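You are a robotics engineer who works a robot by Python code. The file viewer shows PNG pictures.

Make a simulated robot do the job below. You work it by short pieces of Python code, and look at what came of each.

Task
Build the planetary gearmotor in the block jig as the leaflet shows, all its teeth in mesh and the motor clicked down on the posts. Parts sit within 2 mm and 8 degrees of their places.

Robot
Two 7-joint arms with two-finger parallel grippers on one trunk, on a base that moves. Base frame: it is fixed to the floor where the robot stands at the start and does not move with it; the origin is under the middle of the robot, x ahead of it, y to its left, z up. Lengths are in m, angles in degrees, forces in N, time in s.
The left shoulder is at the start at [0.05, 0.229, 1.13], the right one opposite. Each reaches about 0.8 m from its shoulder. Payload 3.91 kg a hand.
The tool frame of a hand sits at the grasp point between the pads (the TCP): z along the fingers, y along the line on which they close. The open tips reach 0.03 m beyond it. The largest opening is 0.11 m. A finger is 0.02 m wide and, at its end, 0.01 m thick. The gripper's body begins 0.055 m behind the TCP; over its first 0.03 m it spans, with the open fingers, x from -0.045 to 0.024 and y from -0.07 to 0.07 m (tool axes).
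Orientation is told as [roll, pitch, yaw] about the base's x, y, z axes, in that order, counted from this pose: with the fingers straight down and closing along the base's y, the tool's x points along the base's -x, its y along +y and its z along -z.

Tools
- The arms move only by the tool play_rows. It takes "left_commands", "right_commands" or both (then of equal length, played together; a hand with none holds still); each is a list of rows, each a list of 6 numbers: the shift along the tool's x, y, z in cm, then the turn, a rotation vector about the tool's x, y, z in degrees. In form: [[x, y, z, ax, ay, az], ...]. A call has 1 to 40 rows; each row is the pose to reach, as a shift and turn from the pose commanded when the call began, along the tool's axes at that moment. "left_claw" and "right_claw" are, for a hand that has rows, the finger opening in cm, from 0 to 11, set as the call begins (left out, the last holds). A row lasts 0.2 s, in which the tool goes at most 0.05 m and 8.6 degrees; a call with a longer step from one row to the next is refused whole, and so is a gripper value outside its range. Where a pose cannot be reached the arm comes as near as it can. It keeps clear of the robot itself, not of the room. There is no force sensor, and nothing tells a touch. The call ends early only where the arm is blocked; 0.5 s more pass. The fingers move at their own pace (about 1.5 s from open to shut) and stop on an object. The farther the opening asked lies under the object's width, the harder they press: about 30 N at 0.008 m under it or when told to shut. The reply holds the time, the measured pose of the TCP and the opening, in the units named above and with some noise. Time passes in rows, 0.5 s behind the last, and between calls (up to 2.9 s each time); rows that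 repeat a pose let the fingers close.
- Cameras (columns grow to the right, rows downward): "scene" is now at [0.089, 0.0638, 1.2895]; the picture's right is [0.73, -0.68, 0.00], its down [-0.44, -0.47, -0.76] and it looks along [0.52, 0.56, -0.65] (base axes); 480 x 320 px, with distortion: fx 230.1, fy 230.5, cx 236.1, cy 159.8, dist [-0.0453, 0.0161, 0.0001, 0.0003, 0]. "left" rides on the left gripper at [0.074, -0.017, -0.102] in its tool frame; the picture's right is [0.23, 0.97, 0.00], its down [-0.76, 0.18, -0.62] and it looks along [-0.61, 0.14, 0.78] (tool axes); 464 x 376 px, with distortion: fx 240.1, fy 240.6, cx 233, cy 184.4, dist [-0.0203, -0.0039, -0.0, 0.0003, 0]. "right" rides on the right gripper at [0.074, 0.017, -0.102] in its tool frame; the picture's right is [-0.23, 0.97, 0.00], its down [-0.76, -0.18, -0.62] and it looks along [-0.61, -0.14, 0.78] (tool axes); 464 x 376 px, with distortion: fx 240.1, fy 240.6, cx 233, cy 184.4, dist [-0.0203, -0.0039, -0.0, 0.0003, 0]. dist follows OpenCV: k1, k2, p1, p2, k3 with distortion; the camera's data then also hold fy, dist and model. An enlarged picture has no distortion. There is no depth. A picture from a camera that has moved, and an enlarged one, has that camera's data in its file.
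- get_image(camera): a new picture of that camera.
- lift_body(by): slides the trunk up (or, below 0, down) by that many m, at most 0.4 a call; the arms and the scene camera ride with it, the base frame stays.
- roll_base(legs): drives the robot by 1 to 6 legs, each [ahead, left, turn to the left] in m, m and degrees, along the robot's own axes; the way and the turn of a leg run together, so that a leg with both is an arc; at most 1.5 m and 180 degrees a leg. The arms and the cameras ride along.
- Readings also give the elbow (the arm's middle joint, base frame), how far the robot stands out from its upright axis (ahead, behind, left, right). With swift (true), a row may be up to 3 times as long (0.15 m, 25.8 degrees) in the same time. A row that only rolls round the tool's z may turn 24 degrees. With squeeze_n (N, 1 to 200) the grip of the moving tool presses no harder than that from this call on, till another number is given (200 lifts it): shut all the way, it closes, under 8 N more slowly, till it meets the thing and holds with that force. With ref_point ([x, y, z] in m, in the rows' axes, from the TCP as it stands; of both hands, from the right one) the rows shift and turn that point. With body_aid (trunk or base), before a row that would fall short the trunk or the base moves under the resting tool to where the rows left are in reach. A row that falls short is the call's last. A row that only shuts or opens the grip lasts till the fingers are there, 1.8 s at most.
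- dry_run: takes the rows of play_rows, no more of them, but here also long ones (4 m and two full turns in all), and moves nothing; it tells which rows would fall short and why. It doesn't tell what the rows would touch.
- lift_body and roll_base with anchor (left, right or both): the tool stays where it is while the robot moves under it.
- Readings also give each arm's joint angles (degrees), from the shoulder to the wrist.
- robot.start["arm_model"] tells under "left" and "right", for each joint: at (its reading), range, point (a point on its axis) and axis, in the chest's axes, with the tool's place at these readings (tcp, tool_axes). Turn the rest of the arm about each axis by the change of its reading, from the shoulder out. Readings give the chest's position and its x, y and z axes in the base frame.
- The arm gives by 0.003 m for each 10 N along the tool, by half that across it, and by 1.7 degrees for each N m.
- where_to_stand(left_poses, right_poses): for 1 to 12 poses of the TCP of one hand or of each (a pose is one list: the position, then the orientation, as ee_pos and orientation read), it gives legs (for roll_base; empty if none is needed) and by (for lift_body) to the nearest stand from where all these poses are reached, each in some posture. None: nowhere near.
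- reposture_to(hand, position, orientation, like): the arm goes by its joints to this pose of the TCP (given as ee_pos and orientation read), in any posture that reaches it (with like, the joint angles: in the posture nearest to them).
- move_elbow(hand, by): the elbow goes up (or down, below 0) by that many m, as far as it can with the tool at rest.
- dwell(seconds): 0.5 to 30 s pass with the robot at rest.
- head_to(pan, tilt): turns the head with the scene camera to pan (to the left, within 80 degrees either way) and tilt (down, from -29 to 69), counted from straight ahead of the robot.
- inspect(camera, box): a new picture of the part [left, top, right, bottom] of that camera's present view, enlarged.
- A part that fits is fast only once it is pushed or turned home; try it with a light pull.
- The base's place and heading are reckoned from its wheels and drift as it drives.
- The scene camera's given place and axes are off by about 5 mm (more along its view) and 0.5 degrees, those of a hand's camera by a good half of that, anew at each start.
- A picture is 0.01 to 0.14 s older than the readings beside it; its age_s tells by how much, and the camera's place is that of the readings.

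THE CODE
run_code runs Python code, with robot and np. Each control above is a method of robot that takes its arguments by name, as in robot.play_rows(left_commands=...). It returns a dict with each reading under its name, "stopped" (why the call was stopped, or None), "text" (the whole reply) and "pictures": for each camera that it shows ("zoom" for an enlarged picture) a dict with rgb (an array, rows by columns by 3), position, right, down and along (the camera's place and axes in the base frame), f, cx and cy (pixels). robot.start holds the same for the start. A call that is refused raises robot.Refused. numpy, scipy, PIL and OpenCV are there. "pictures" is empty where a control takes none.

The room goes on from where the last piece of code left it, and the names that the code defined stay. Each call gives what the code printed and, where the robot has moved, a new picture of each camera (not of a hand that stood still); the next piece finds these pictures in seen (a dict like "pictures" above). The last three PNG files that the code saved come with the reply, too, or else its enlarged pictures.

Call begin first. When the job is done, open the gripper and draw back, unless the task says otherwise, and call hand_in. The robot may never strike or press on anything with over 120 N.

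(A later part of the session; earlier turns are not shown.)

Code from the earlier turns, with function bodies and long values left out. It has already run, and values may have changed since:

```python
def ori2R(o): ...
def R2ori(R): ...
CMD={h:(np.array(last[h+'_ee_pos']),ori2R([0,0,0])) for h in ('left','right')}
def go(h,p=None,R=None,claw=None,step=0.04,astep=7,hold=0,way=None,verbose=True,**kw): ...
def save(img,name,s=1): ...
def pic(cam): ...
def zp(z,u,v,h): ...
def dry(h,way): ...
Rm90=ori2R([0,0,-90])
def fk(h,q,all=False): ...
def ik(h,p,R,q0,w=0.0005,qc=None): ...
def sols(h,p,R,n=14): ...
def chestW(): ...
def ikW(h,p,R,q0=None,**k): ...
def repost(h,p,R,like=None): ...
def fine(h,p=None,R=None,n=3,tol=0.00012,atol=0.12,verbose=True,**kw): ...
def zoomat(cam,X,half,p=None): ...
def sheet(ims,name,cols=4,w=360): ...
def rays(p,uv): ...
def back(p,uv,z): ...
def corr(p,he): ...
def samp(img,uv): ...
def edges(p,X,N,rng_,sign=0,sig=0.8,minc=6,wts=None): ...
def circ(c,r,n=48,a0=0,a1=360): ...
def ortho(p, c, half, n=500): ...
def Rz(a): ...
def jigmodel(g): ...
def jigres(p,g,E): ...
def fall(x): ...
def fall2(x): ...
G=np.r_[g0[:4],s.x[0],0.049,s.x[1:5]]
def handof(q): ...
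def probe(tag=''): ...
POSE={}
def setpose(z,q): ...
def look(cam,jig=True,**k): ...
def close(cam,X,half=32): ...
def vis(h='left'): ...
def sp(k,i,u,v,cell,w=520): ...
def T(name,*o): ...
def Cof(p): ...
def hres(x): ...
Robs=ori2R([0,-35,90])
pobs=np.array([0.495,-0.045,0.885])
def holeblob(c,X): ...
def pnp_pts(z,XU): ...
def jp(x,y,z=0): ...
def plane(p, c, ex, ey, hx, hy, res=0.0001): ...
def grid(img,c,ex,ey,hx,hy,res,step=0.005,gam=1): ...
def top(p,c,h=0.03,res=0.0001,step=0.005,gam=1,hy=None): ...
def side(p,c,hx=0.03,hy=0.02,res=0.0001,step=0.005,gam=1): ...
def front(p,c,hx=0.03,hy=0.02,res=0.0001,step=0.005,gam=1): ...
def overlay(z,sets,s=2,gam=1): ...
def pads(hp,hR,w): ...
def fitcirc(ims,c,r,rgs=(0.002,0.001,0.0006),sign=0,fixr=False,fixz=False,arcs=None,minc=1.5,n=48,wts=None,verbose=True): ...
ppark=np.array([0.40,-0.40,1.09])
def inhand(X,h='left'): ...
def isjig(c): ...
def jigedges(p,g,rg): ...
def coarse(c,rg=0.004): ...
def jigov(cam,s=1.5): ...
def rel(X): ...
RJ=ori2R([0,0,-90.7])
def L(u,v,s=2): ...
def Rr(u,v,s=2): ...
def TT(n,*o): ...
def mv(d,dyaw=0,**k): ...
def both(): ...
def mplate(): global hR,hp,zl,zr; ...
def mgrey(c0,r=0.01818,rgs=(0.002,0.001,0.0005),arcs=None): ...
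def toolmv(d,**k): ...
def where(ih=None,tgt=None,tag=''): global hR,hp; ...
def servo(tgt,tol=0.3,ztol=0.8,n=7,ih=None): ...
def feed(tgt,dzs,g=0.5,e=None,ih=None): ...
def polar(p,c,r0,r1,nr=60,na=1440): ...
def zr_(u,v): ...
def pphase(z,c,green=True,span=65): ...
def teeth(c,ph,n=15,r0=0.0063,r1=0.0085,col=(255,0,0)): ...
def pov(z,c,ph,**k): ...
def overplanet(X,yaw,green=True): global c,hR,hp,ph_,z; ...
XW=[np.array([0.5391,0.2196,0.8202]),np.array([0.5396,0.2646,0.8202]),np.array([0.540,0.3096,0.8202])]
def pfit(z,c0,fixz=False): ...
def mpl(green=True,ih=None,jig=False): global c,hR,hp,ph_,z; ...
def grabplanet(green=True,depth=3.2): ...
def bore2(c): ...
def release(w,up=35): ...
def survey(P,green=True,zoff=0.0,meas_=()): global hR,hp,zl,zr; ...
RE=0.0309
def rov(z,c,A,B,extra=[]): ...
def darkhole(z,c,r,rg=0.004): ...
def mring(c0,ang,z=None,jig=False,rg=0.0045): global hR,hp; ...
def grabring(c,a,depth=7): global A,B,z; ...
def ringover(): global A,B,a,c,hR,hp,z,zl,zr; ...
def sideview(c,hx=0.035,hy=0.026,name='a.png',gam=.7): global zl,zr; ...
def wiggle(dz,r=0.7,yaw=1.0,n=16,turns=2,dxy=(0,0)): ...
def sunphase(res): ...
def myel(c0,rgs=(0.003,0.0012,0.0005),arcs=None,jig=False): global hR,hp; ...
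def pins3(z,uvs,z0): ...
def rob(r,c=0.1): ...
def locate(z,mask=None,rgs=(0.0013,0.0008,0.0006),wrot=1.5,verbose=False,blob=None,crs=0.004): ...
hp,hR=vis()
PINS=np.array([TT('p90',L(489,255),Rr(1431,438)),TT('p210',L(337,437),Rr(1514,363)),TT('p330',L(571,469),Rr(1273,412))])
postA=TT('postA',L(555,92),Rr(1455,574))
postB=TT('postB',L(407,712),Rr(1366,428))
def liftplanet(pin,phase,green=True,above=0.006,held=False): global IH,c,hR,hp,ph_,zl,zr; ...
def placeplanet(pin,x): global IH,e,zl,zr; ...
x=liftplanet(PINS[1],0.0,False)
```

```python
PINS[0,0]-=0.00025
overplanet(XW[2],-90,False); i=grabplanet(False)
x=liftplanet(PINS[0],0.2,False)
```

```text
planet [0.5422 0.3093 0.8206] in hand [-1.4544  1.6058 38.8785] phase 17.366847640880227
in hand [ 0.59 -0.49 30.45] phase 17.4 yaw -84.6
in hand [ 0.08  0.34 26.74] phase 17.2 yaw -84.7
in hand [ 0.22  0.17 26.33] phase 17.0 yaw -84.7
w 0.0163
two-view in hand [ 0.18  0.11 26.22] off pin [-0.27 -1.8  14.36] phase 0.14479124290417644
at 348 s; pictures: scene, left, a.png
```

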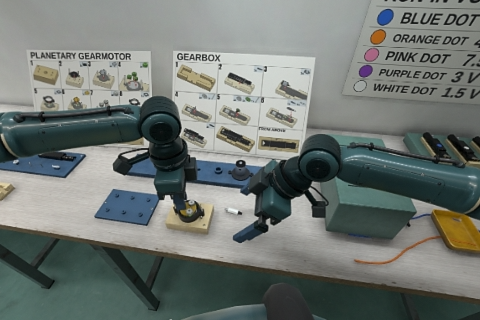

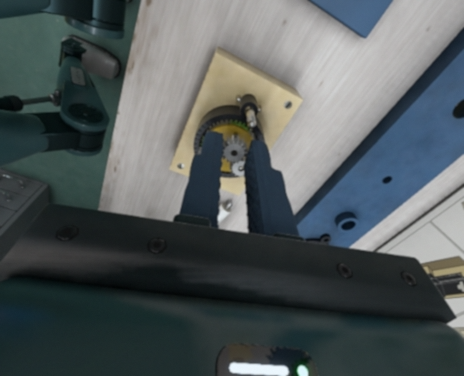

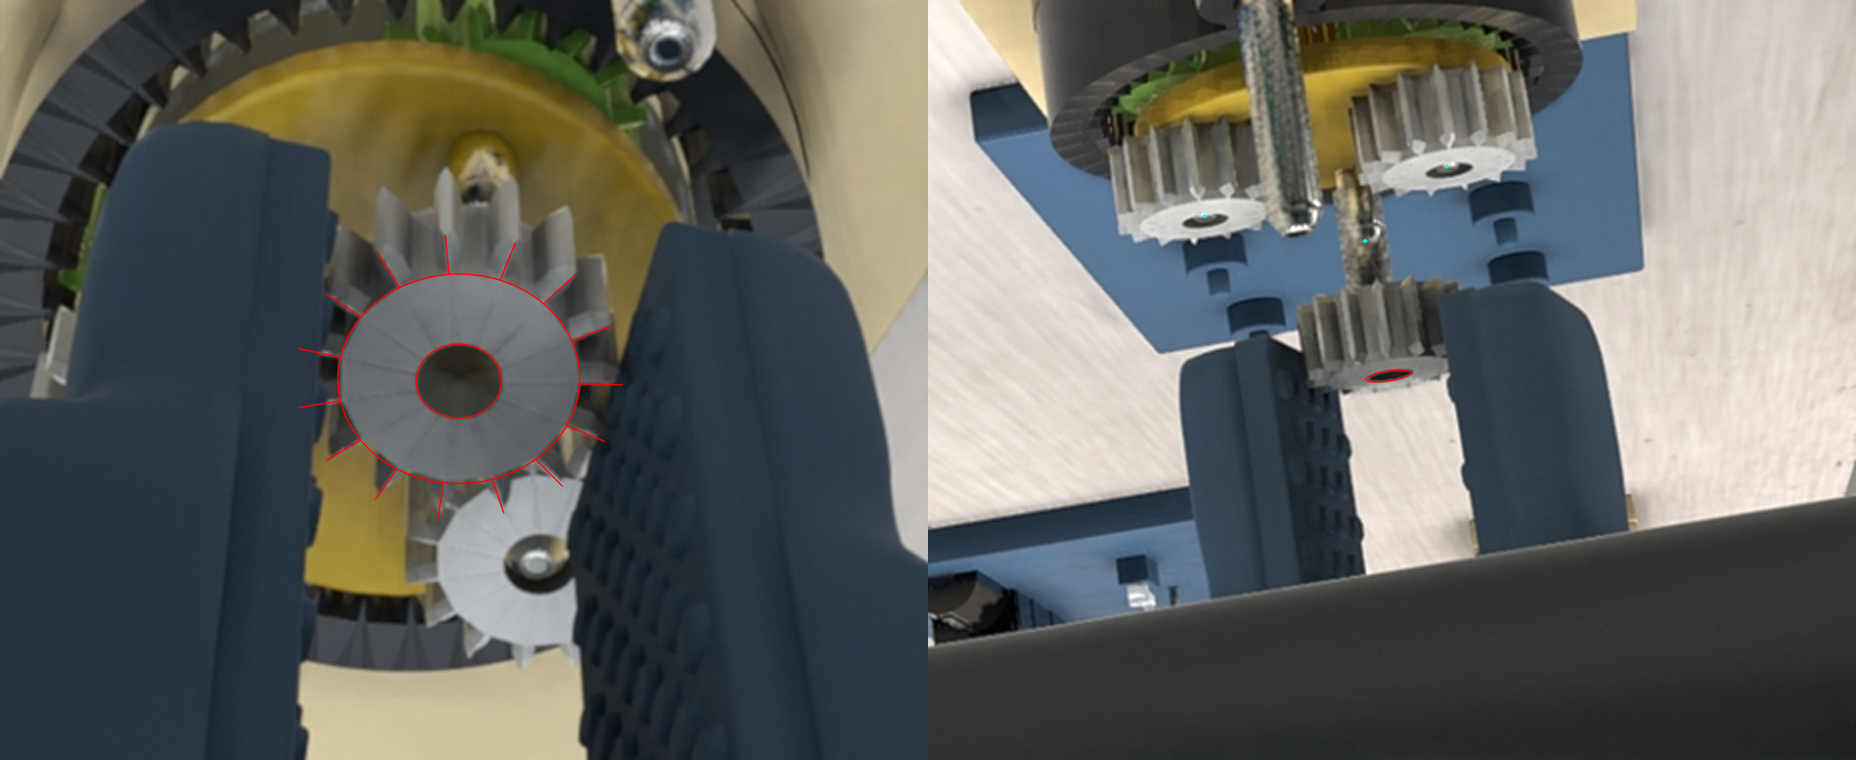

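```python
placeplanet(PINS[0],x)
```

```text
off [-0.3  -1.78  5.16] ori [ -0.17   0.23 -77.51] cmd-vis [ 0.2  1.  -0.8] 0.055
 off [ 0.44  0.59 -0.12] ori [ -0.17   0.13 -77.51] cmd-vis [-0.3  0.4 -0.6] 0.054
 off [ 0.37  0.6  -0.06] ori [ -0.15   0.13 -77.52] cmd-vis [-0.5  0.1 -0.6] 0.052
 off [0.42 0.65 0.1 ] ori [ -0.13   0.14 -77.49] cmd-vis [-0.7 -0.3 -0.7] 0.054
 off [-0.3   0.46  0.18] ori [ -0.18   0.15 -77.53] cmd-vis [-0.3 -0.5 -0.9] 0.068
 off [-0.4   0.51 -0.01] ori [ -0.19   0.13 -77.53] cmd-vis [-0.  -0.8 -0.8] 0.073
 off [-0.37 -0.45  0.08] ori [ -0.21   0.16 -77.55] cmd-vis [ 0.2 -0.1 -0.9] 0.066
 off [-0.29 -0.44  0.05] ori [ -0.22   0.16 -77.51] cmd-vis [ 0.3  0.1 -0.9] 0.064
feed off [ 0.22  0.08 -1.21] ori [ -0.11   0.14 -77.49] cmd-vis [-0.1 -0.2 -0.7] 0.055
feed off [ 0.05  0.83 -2.32] ori [ -0.17   0.07 -77.52] cmd-vis [-0.  -1.1 -0.9] 0.046
feed off [ 0.12 -0.2  -3.37] ori [ -0.11   0.11 -77.51] cmd-vis [-0.1 -0.4 -0.5] 0.054
at 352 s; pictures: scene, left, b.png
```

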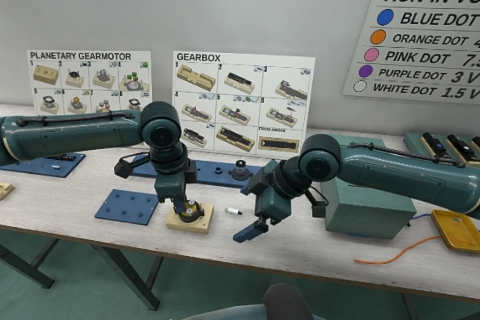

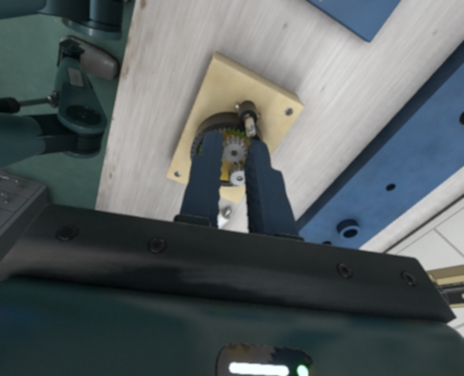

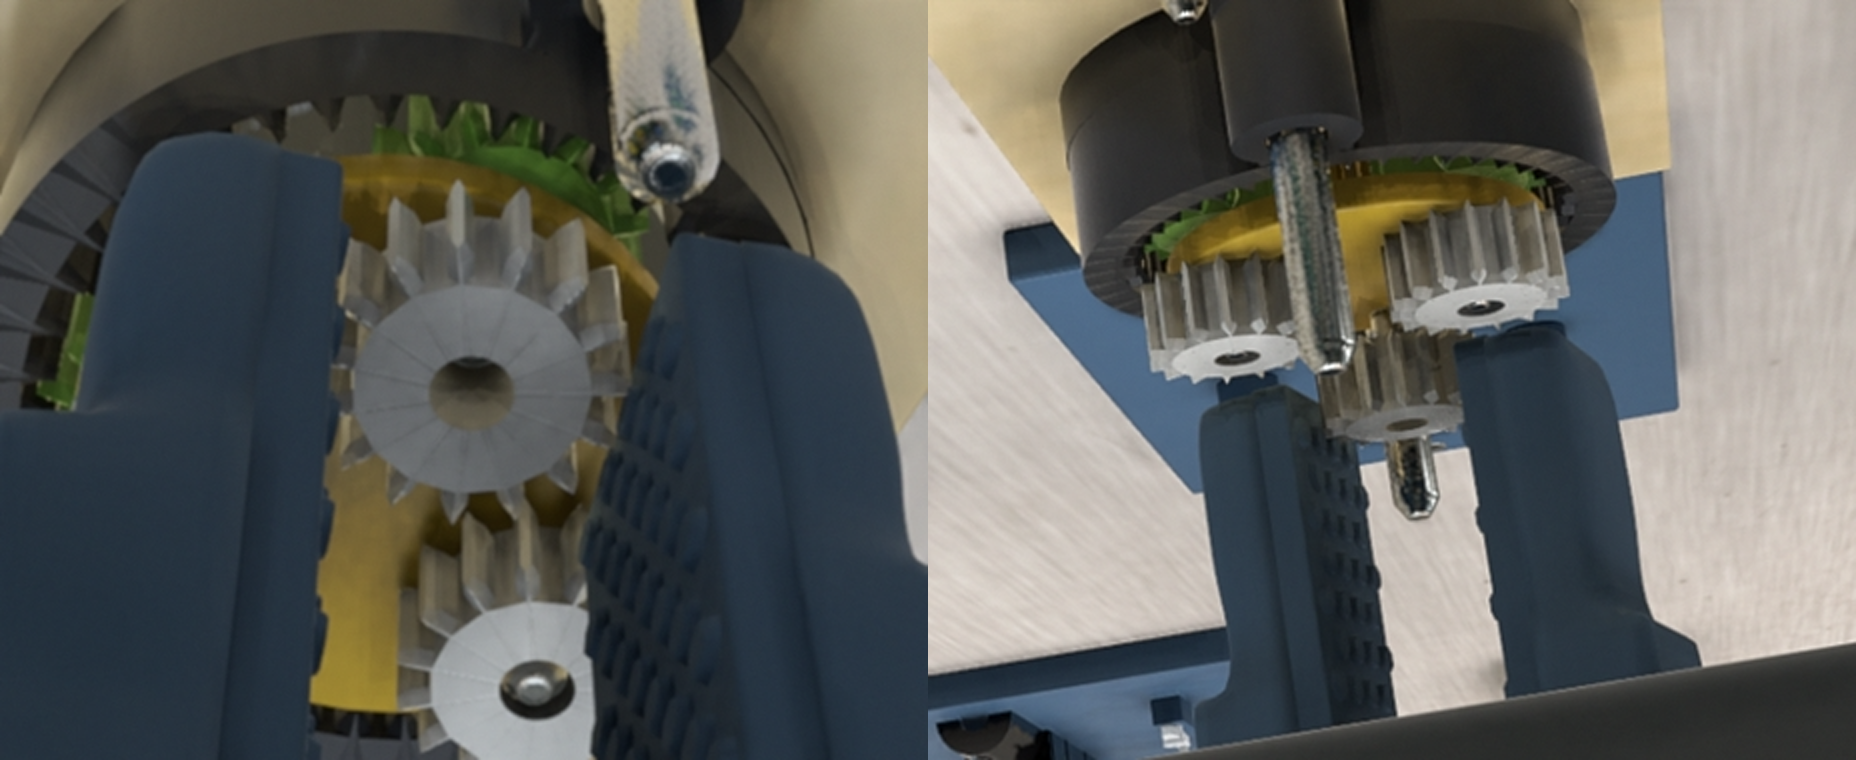

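```python
release(2.0,30)
go('left',[G[0],G[1]-0.010,0.912],RJ,claw=7,hold=2,verbose=False)
res=survey(PINS,False,meas_=[0,1,2]); cc,sig=sunphase(res); print(sig)
zl=close('left',G[:3]+[0,0,0.034],62); zr=close('right',G[:3]+[0,0,0.03],32)
save(np.hstack([overlay(z_,[(np.array([postA,postB]),(0,255,255),None)]) for z_ in(zl,zr)]),'b.png')
```

```text
0 planet rel [-1.78 14.27 28.65] off pin [-0.02  0.35  0.  ] phase 0.1
1 planet rel [-12.01  -6.87  28.64] off pin [-0.01 -0.17  0.  ] phase 0.8
2 planet rel [11.5  -4.8  28.68] off pin [0.23 0.25 0.  ] phase 0.8
phi 94.34 sun 2.1
phi -145.48 sun 1.7
phi -24.81 sun 3.1
centre [-0.77  0.87 28.66]
2.286613962023839
at 356 s; pictures: scene, left, a.png, b.png
```

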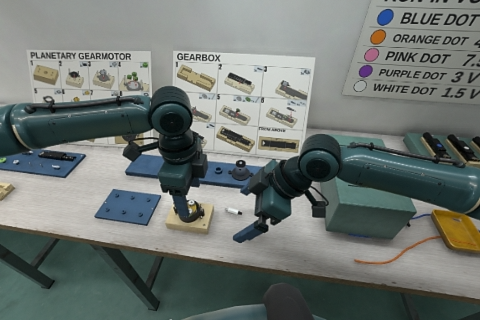

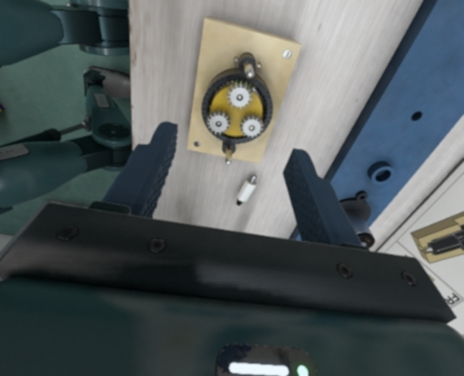

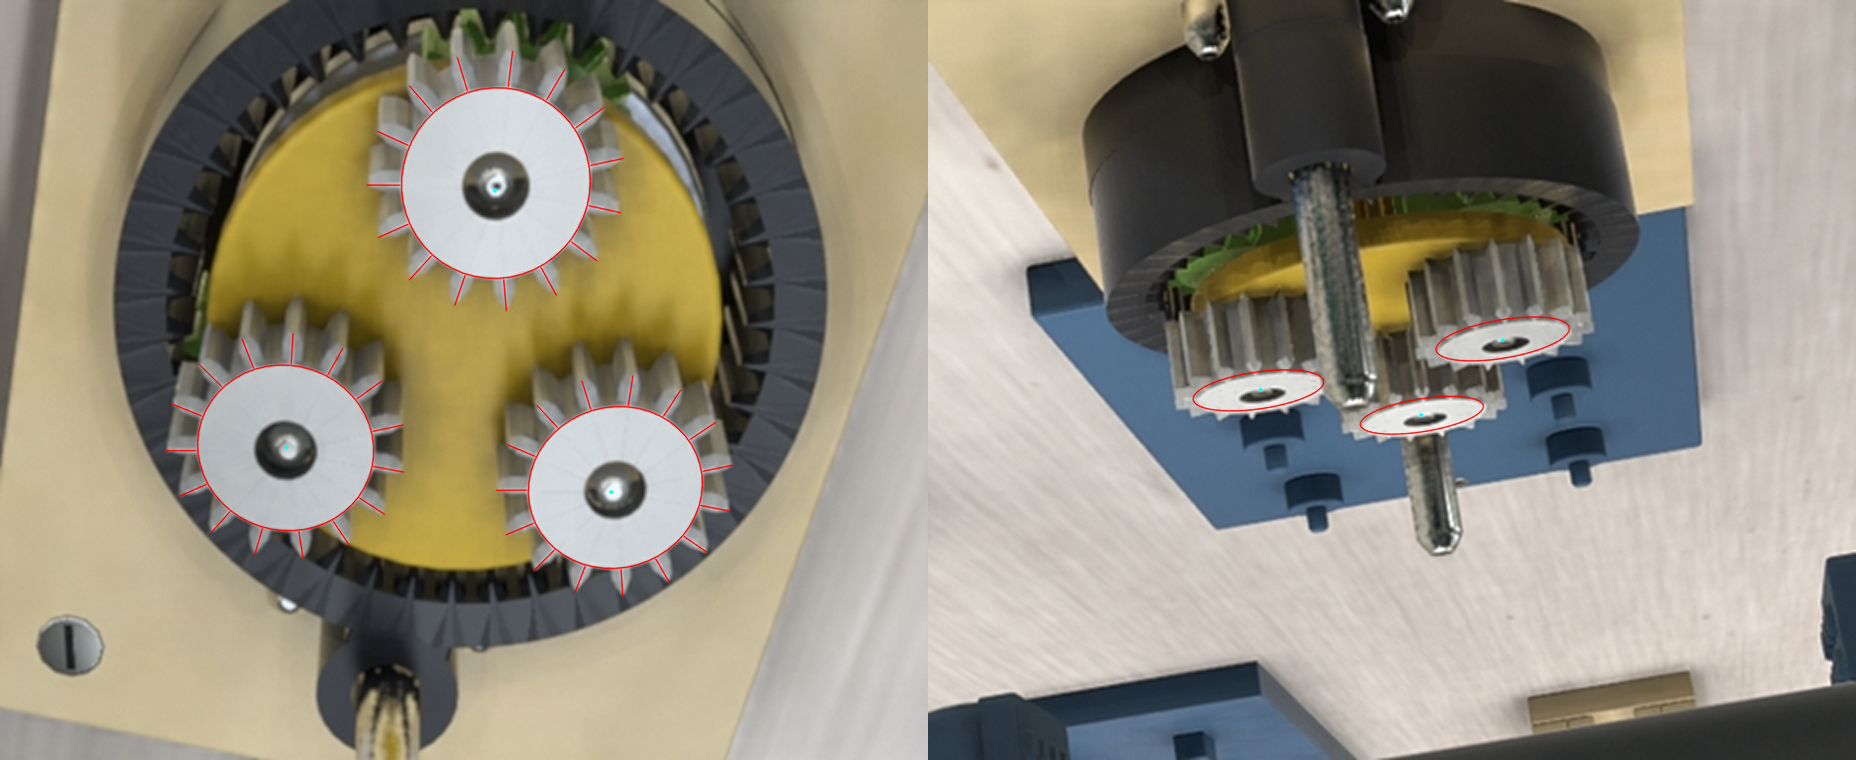

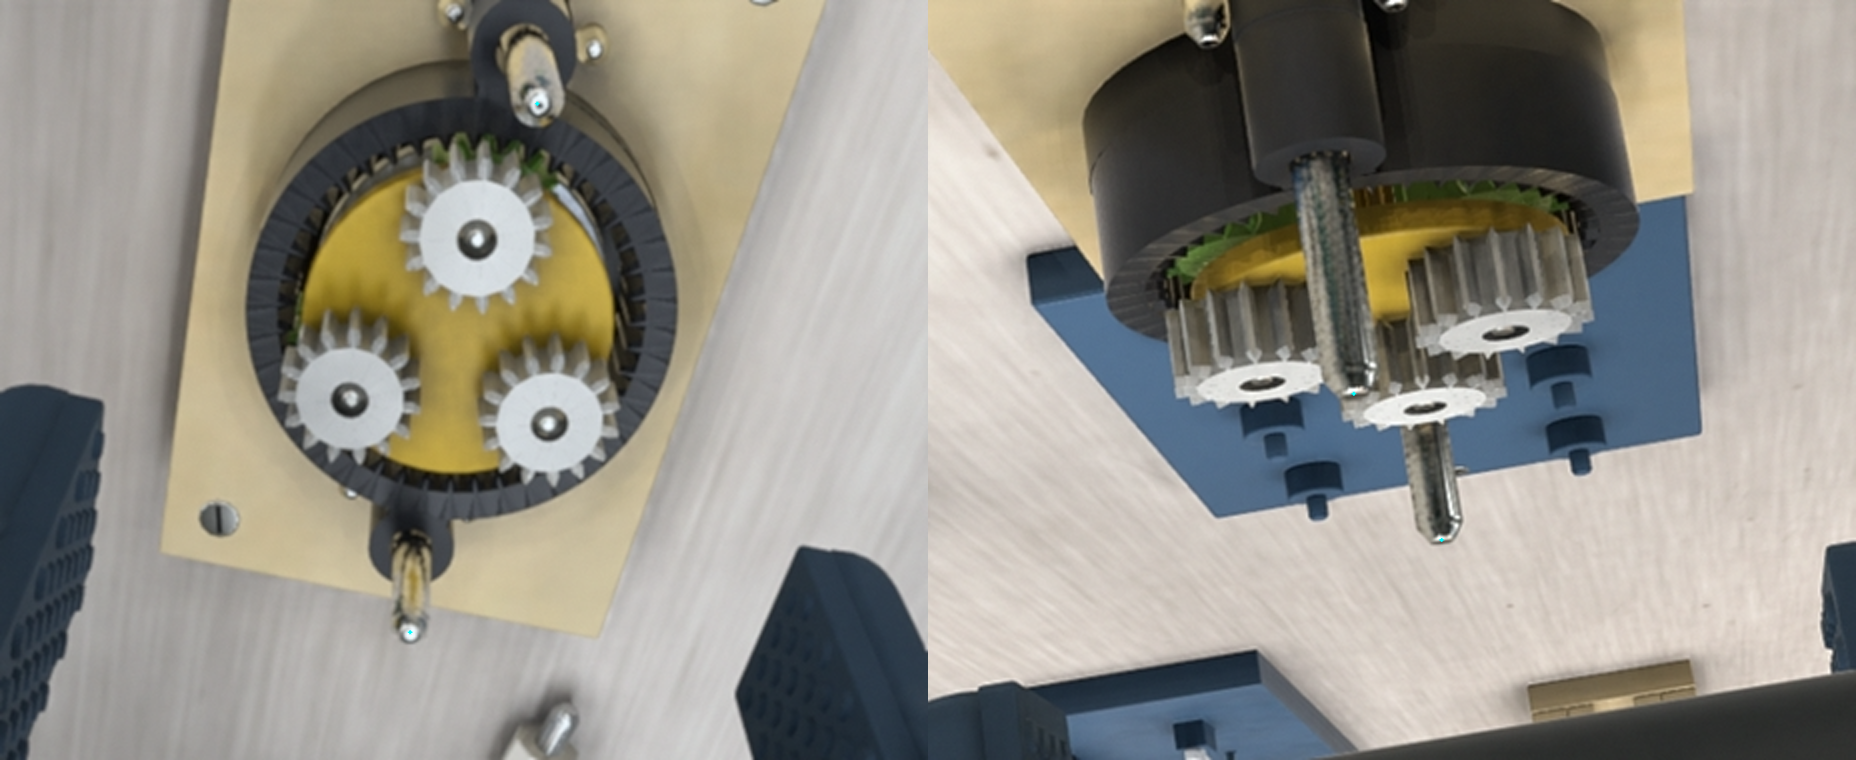

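```python
go('right',way=[(pobs+[-0.06,-0.12,0.15],Robs),(ppark,Robs)],step=0.035)
X=np.array([0.650,-0.1067,0.825])
print(ikW('left',[X[0],X[1],0.85],Rm90))
go('left',way=[([G[0],G[1]-0.01,0.935],RJ),([X[0],X[1],0.935],ori2R([0,0,-90.7])),([X[0],X[1],0.868],ori2R([0,0,-90.7]))],claw=6.4,step=0.025,hold=1)
z,c,a,A,B=mring(X,89.3)
save(rov(z,c,A,B,pads(hp,hR,0.064)),'a.png')
```

```text
right t 359.3 pos [ 0.4019 -0.4028  1.0913] err mm [ 1.9 -2.8  1.3] rot [-0.1 -0.   0.1] w 0.11
(array([ 79.9673,  -4.198 , -89.9078,  46.0254,  82.1896, -83.6556, -39.4648]), np.float64(3.0499040276448344e-06), np.float64(18.80199885652228))
left t 362.7 pos [ 0.651  -0.1073  0.8687] err mm [ 1.  -0.6  0.7] rot [-0.  -0.2 -0.2] w 0.0639
ring [ 648.5 -106.3  828.3] in hand [ 1.67 -1.86 41.05] ang 89.34 hand yaw -90.91
at 363 s; pictures: scene, right, left, a.png
```

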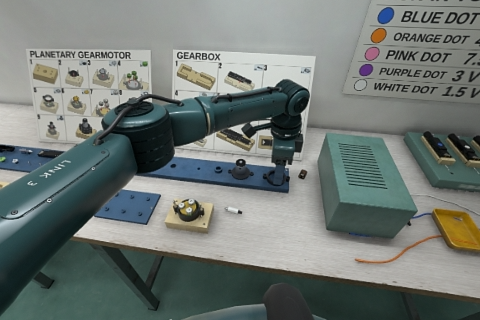

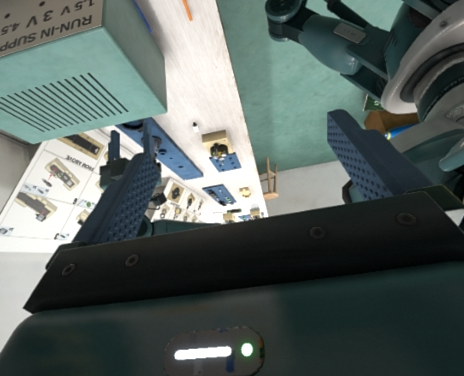

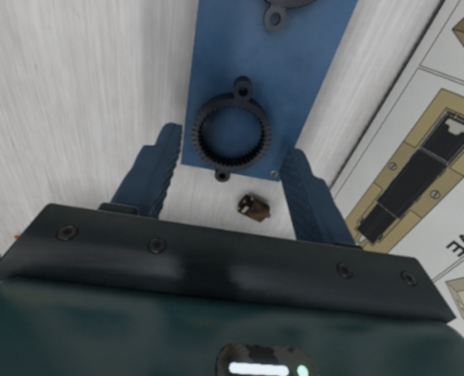

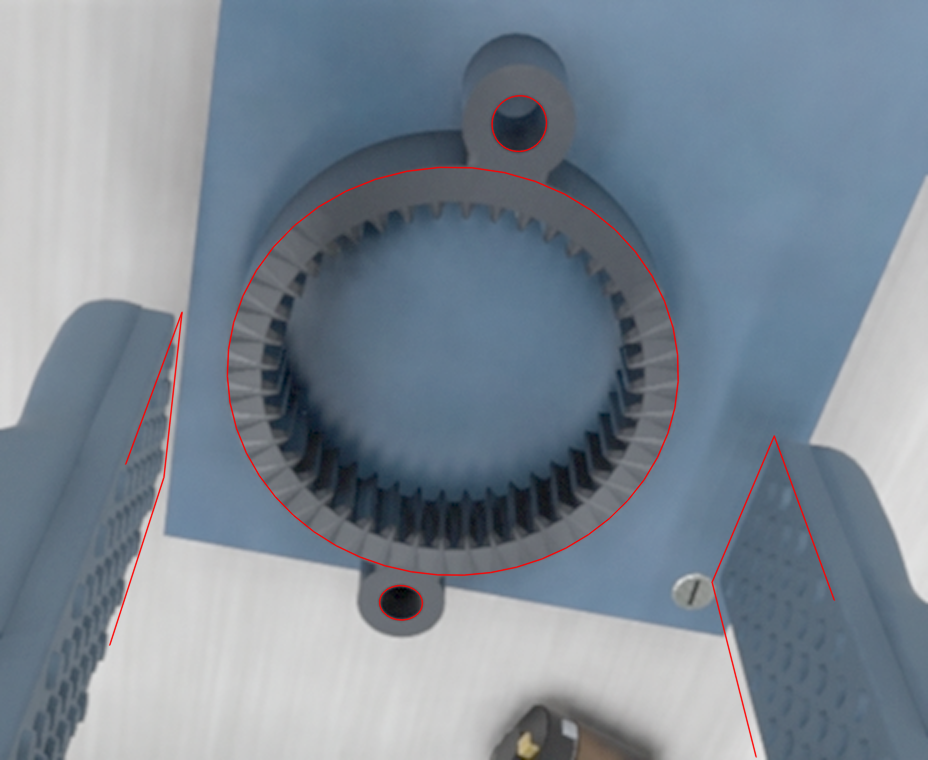

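```python
c,a=grabring(c,a)
IHr=inhand(c); angr=a-R2ori(hR)[2]
PM=(postA+postB)/2; pa_=np.degrees(np.arctan2(*(postA-postB)[[1,0]]))
R=ori2R([0,0,pa_-angr]); t=PM+[0,0,0.0116+0.006]-R@IHr+np.array([0.0001,-0.0007,-0.0005]); p=CMD['left'][0]
go('left',way=[([p[0],p[1],0.935],CMD['left'][1]),([t[0],t[1],0.935],R),(t,R)],step=0.02,hold=1)
go('right',way=[(pobs+[-0.06,-0.12,0.15],Robs),(pobs,Robs)],step=0.03,hold=1)
both(); hp,hR=vis(); c=hp+hR@IHr; zl=close('left',c,66); zr=close('right',c-[0,0,0.01],36)
u=Rz(R2ori(hR)[2]+angr)@[RE,0,0]; A=c+u; B=c-u
print(POSE['left']['q'],POSE['right']['q'],'A-postA',(A-postA)*1000,'B-postB',(B-postB)*1000)
ex=[(np.array([postA,postB]),(0,255,255),None),(circ(c-[0,0,0.0116],0.0258)[0],(0,255,0),True)]
save(np.hstack([rov(zl,c,A,B,ex),rov(zr,c,A,B,ex)]),'a.png')
```

```text
ring [ 648.5 -106.5  827.8] in hand [-0.47  0.69 23.08] ang 89.24 hand yaw -90.97
left t 365.7 pos [ 0.6482 -0.105   0.8496] err mm [-0.5  0.4 -0.8] rot [-0.  -0.2 -0.2] w 0.0506
ring [ 647.2 -106.2  845.8] in hand [-0.43  0.16 23.3 ] ang 89.31 hand yaw -90.9
left t 371.1 pos [0.5041 0.0938 0.9049] err mm [-0.3 -1.9  0.2] rot [0.3  0.2  0.06] w 0.0506
right t 374.8 pos [ 0.4963 -0.0449  0.8835] err mm [ 1.3  0.1 -1.5] rot [-0.1 -0.   0. ] w 0.11
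(0.031, [13, 16, 24, 12, 0, 14, 1]) (0.027, [19, 24, 3, 24, 0, 0, 12]) A-postA [-0.6605 -1.1725 18.3014] B-postB [-0.5518 -1.3785 18.2146]
at 375 s; pictures: scene, right, left, a.png
```

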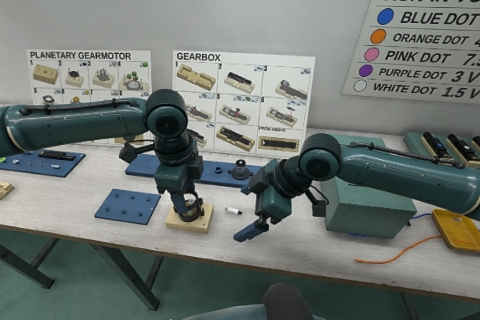

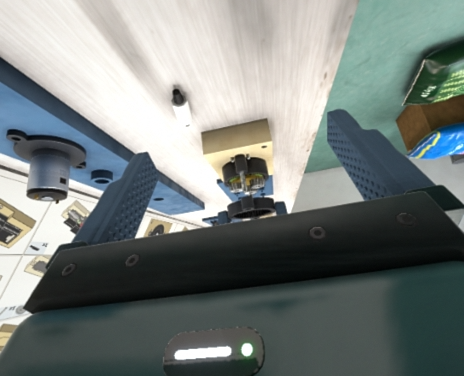

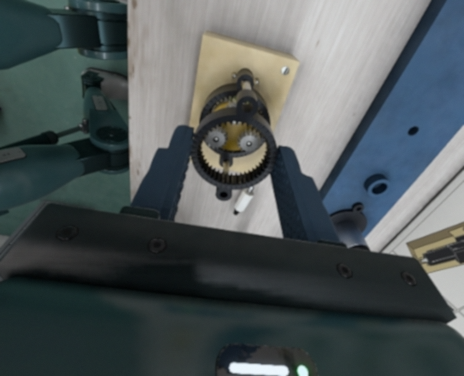

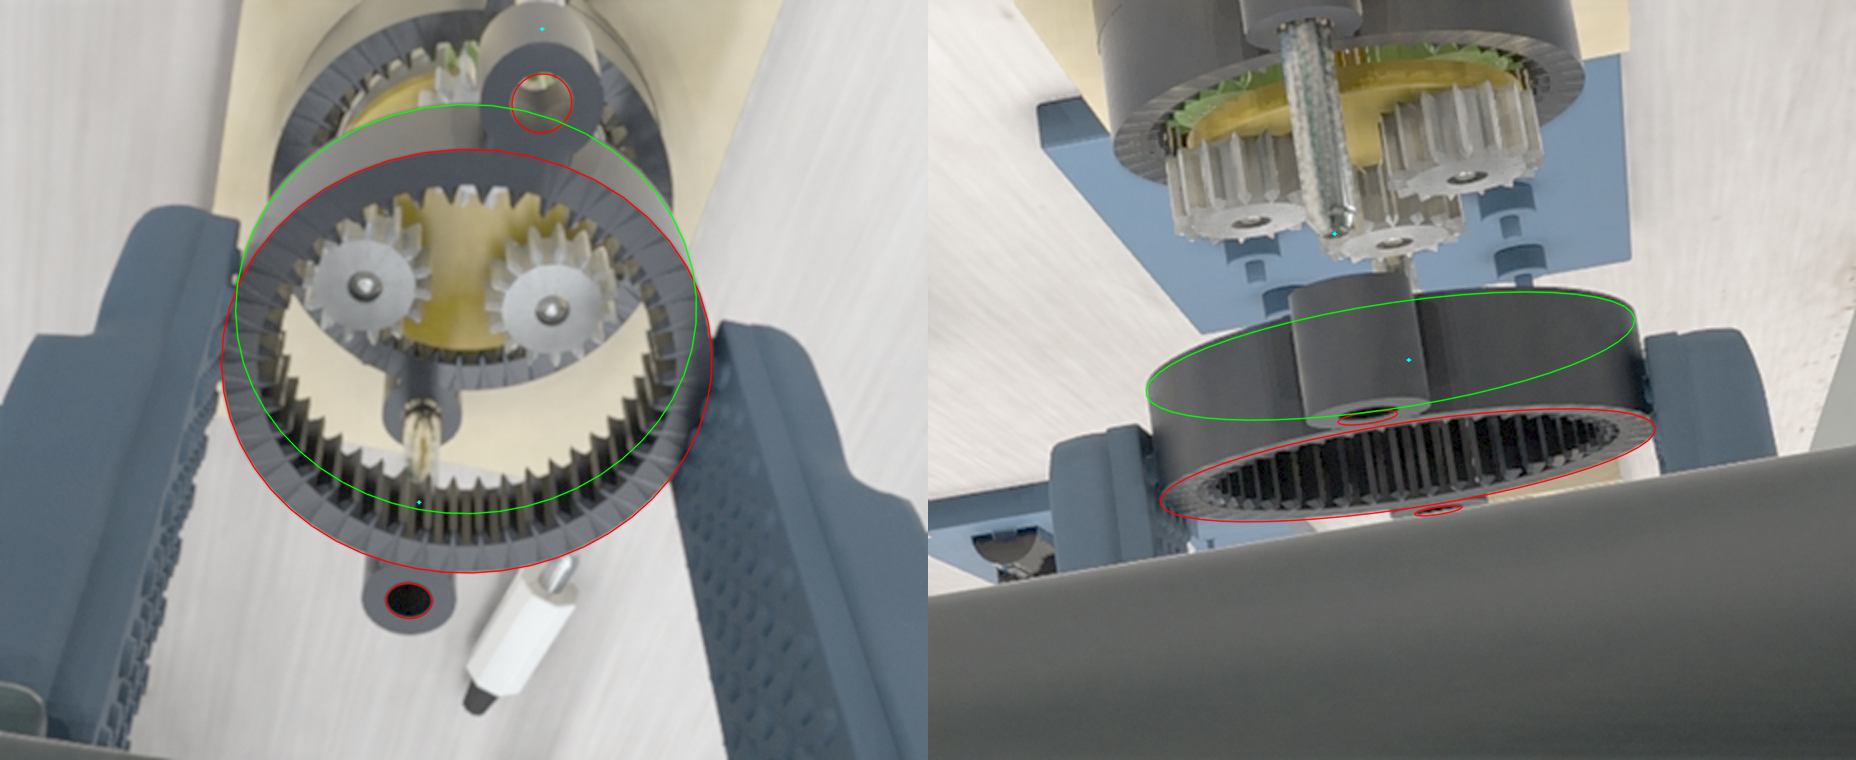

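```python
IH=IHr+[-0.00015,0,0.0003+0.0117]
e=servo(PM+[0,0,0.0012],tol=0.5,n=5)
e=feed(PM,[-e[2]-1.2-1.2,-1.5,-2,-2],e=e,g=0.35)
e=feed(PM,[-8.7-e[2]],e=e+[0.4,-0.2,0],g=0.5)
sideview(G[:3]+[0,0,0.032])
```

```text
off [-0.62 -1.34  5.07] ori [ -0.05   0.39 -89.86] cmd-vis [ 0.7  0.7 -1.2] 0.03
 off [-0.03  0.61 -0.06] ori [ -0.04   0.37 -89.86] cmd-vis [ 0.4  0.1 -1.1] 0.039
 off [0.03 0.72 0.01] ori [ -0.03   0.39 -89.86] cmd-vis [ 0.4 -0.3 -1.2] 0.037
 off [ 0.2  -0.2  -0.24] ori [ -0.09   0.31 -89.84] cmd-vis [ 0.2  0.2 -0.9] 0.034
feed off [ 0.27  0.73 -0.94] ori [ -0.12   0.41 -89.83] cmd-vis [ 0.  -0.6 -1.2] 0.042
feed off [-0.53  0.49 -2.33] ori [ -0.06   0.33 -89.86] cmd-vis [ 0.8 -0.7 -1.3] 0.037
feed off [-0.44  0.48 -4.47] ori [ -0.09   0.34 -89.89] cmd-vis [ 0.8 -0.9 -1.1] 0.035
feed off [-0.23  0.31 -6.97] ori [ -0.1    0.34 -89.9 ] cmd-vis [ 0.8 -0.9 -0.6] 0.034
feed off [-0.97  0.23 -9.05] ori [ -0.02   0.43 -89.98] cmd-vis [ 1.5 -0.8 -0.3] 0.05
at 379 s; pictures: scene, left, a.png
```

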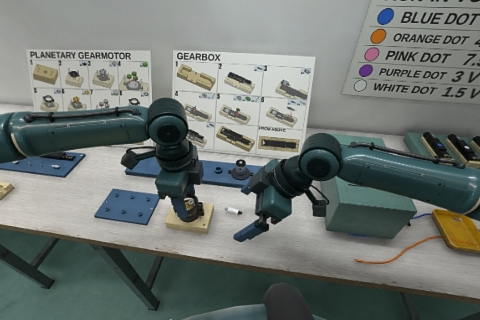

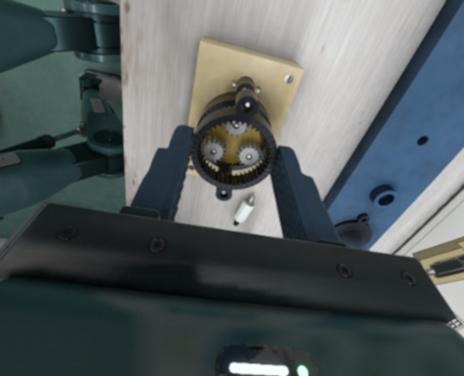

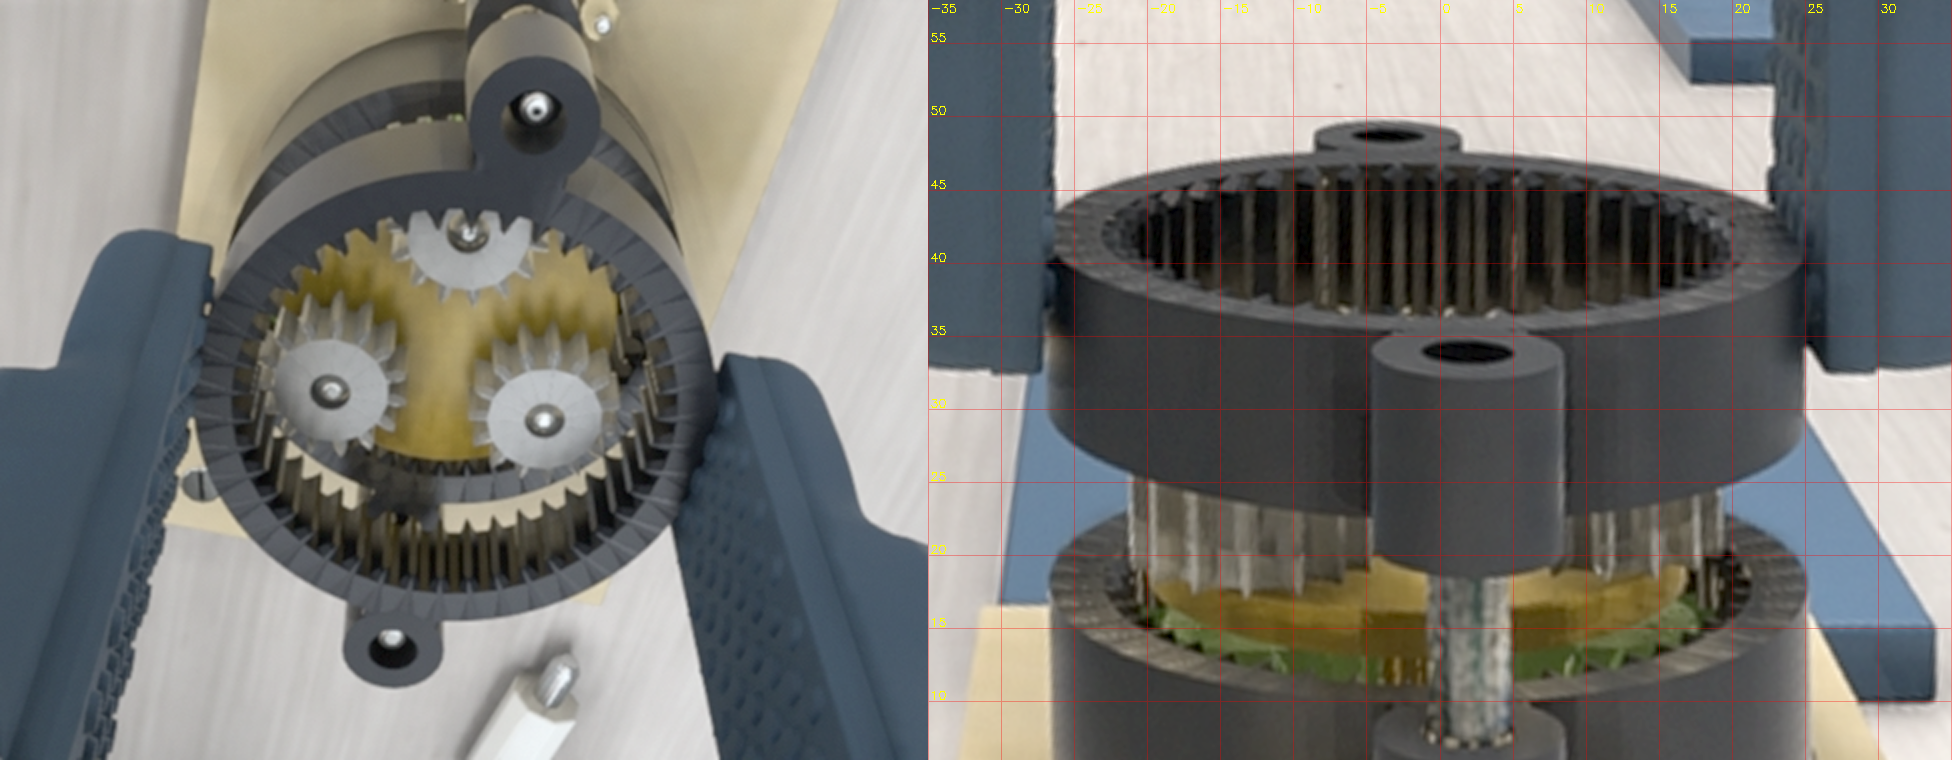

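```python
wiggle(-3.8,r=0.6,yaw=0.9,dxy=(0.0,0.0)); e=where(None,PM)
sideview(G[:3]+[0,0,0.03])
```

```text
off [ -0.23   0.33 -12.09] ori [ -0.39   0.07 -90.1 ] cmd-vis [ 0.5 -1.1 -1. ] 0.038
at 383 s; pictures: scene, a.png
```

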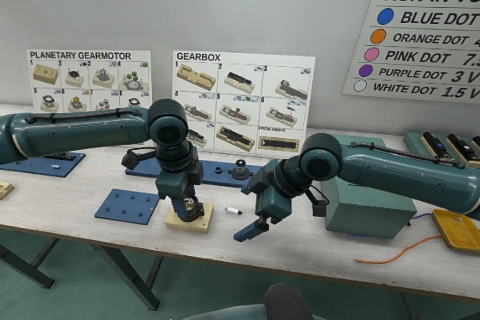

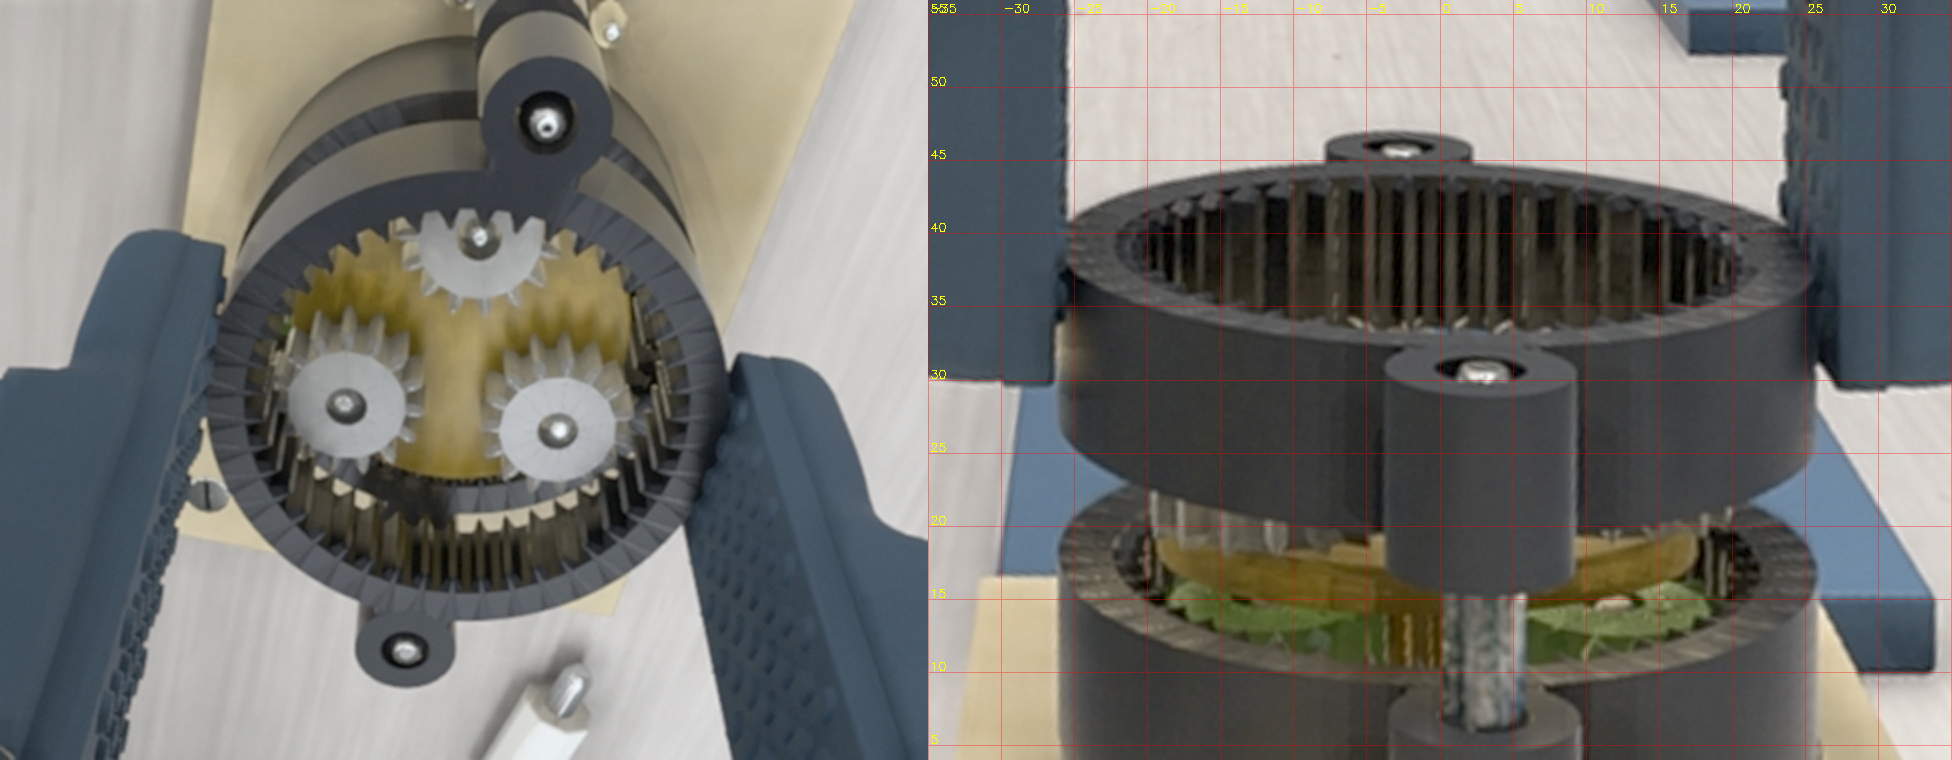

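```python
e=feed(PM,[3.2],e=e*0)
look('right',wrot=0.3)
zl=close('left',G[:3]+[0,0,0.029],42)
cs=[]
for k in range(3):
    h=fitcirc([zl],res[k][0],0.00219,rgs=(0.0015,0.0008,0.0005),sign=1,fixz=True,fixr=True,verbose=False,arcs=[[(160,380)]] if k==0 else None)[:3]; cs.append(h); print(rel(h))
cs=np.array(cs); rc=hp+hR@IH; print('planet centre',rel(cs.mean(0)),'ring',rel(rc),np.degrees(np.arctan2(*(cs-cs.mean(0))[:,[1,0]].T)),'ring ang',R2ori(hR)[2]+angr)
for k in (1,2): print(pphase(zl,cs[k],False))
save(top(zl,G[:3]+[0,0,0.0288],0.027,0.00005,gam=.6),'b.png')
sideview(G[:3]+[0,0,0.03])
```

```text
feed off [ -0.32   0.25 -10.57] ori [ -0.36   0.02 -90.1 ] cmd-vis [ 0.6 -1.1  0.6] 0.049
[-2.16 13.93 28.65]
[-11.79  -7.12  28.64]
[11.11 -5.27 28.68]
planet centre [-0.95  0.51 28.66] ring [-0.37  0.8  28.31] [  95.1709 -144.8642  -25.6223] ring ang 90.10626332843489
4.742082129940303
19.759677879976792
at 383 s; pictures: scene, b.png, a.png
```

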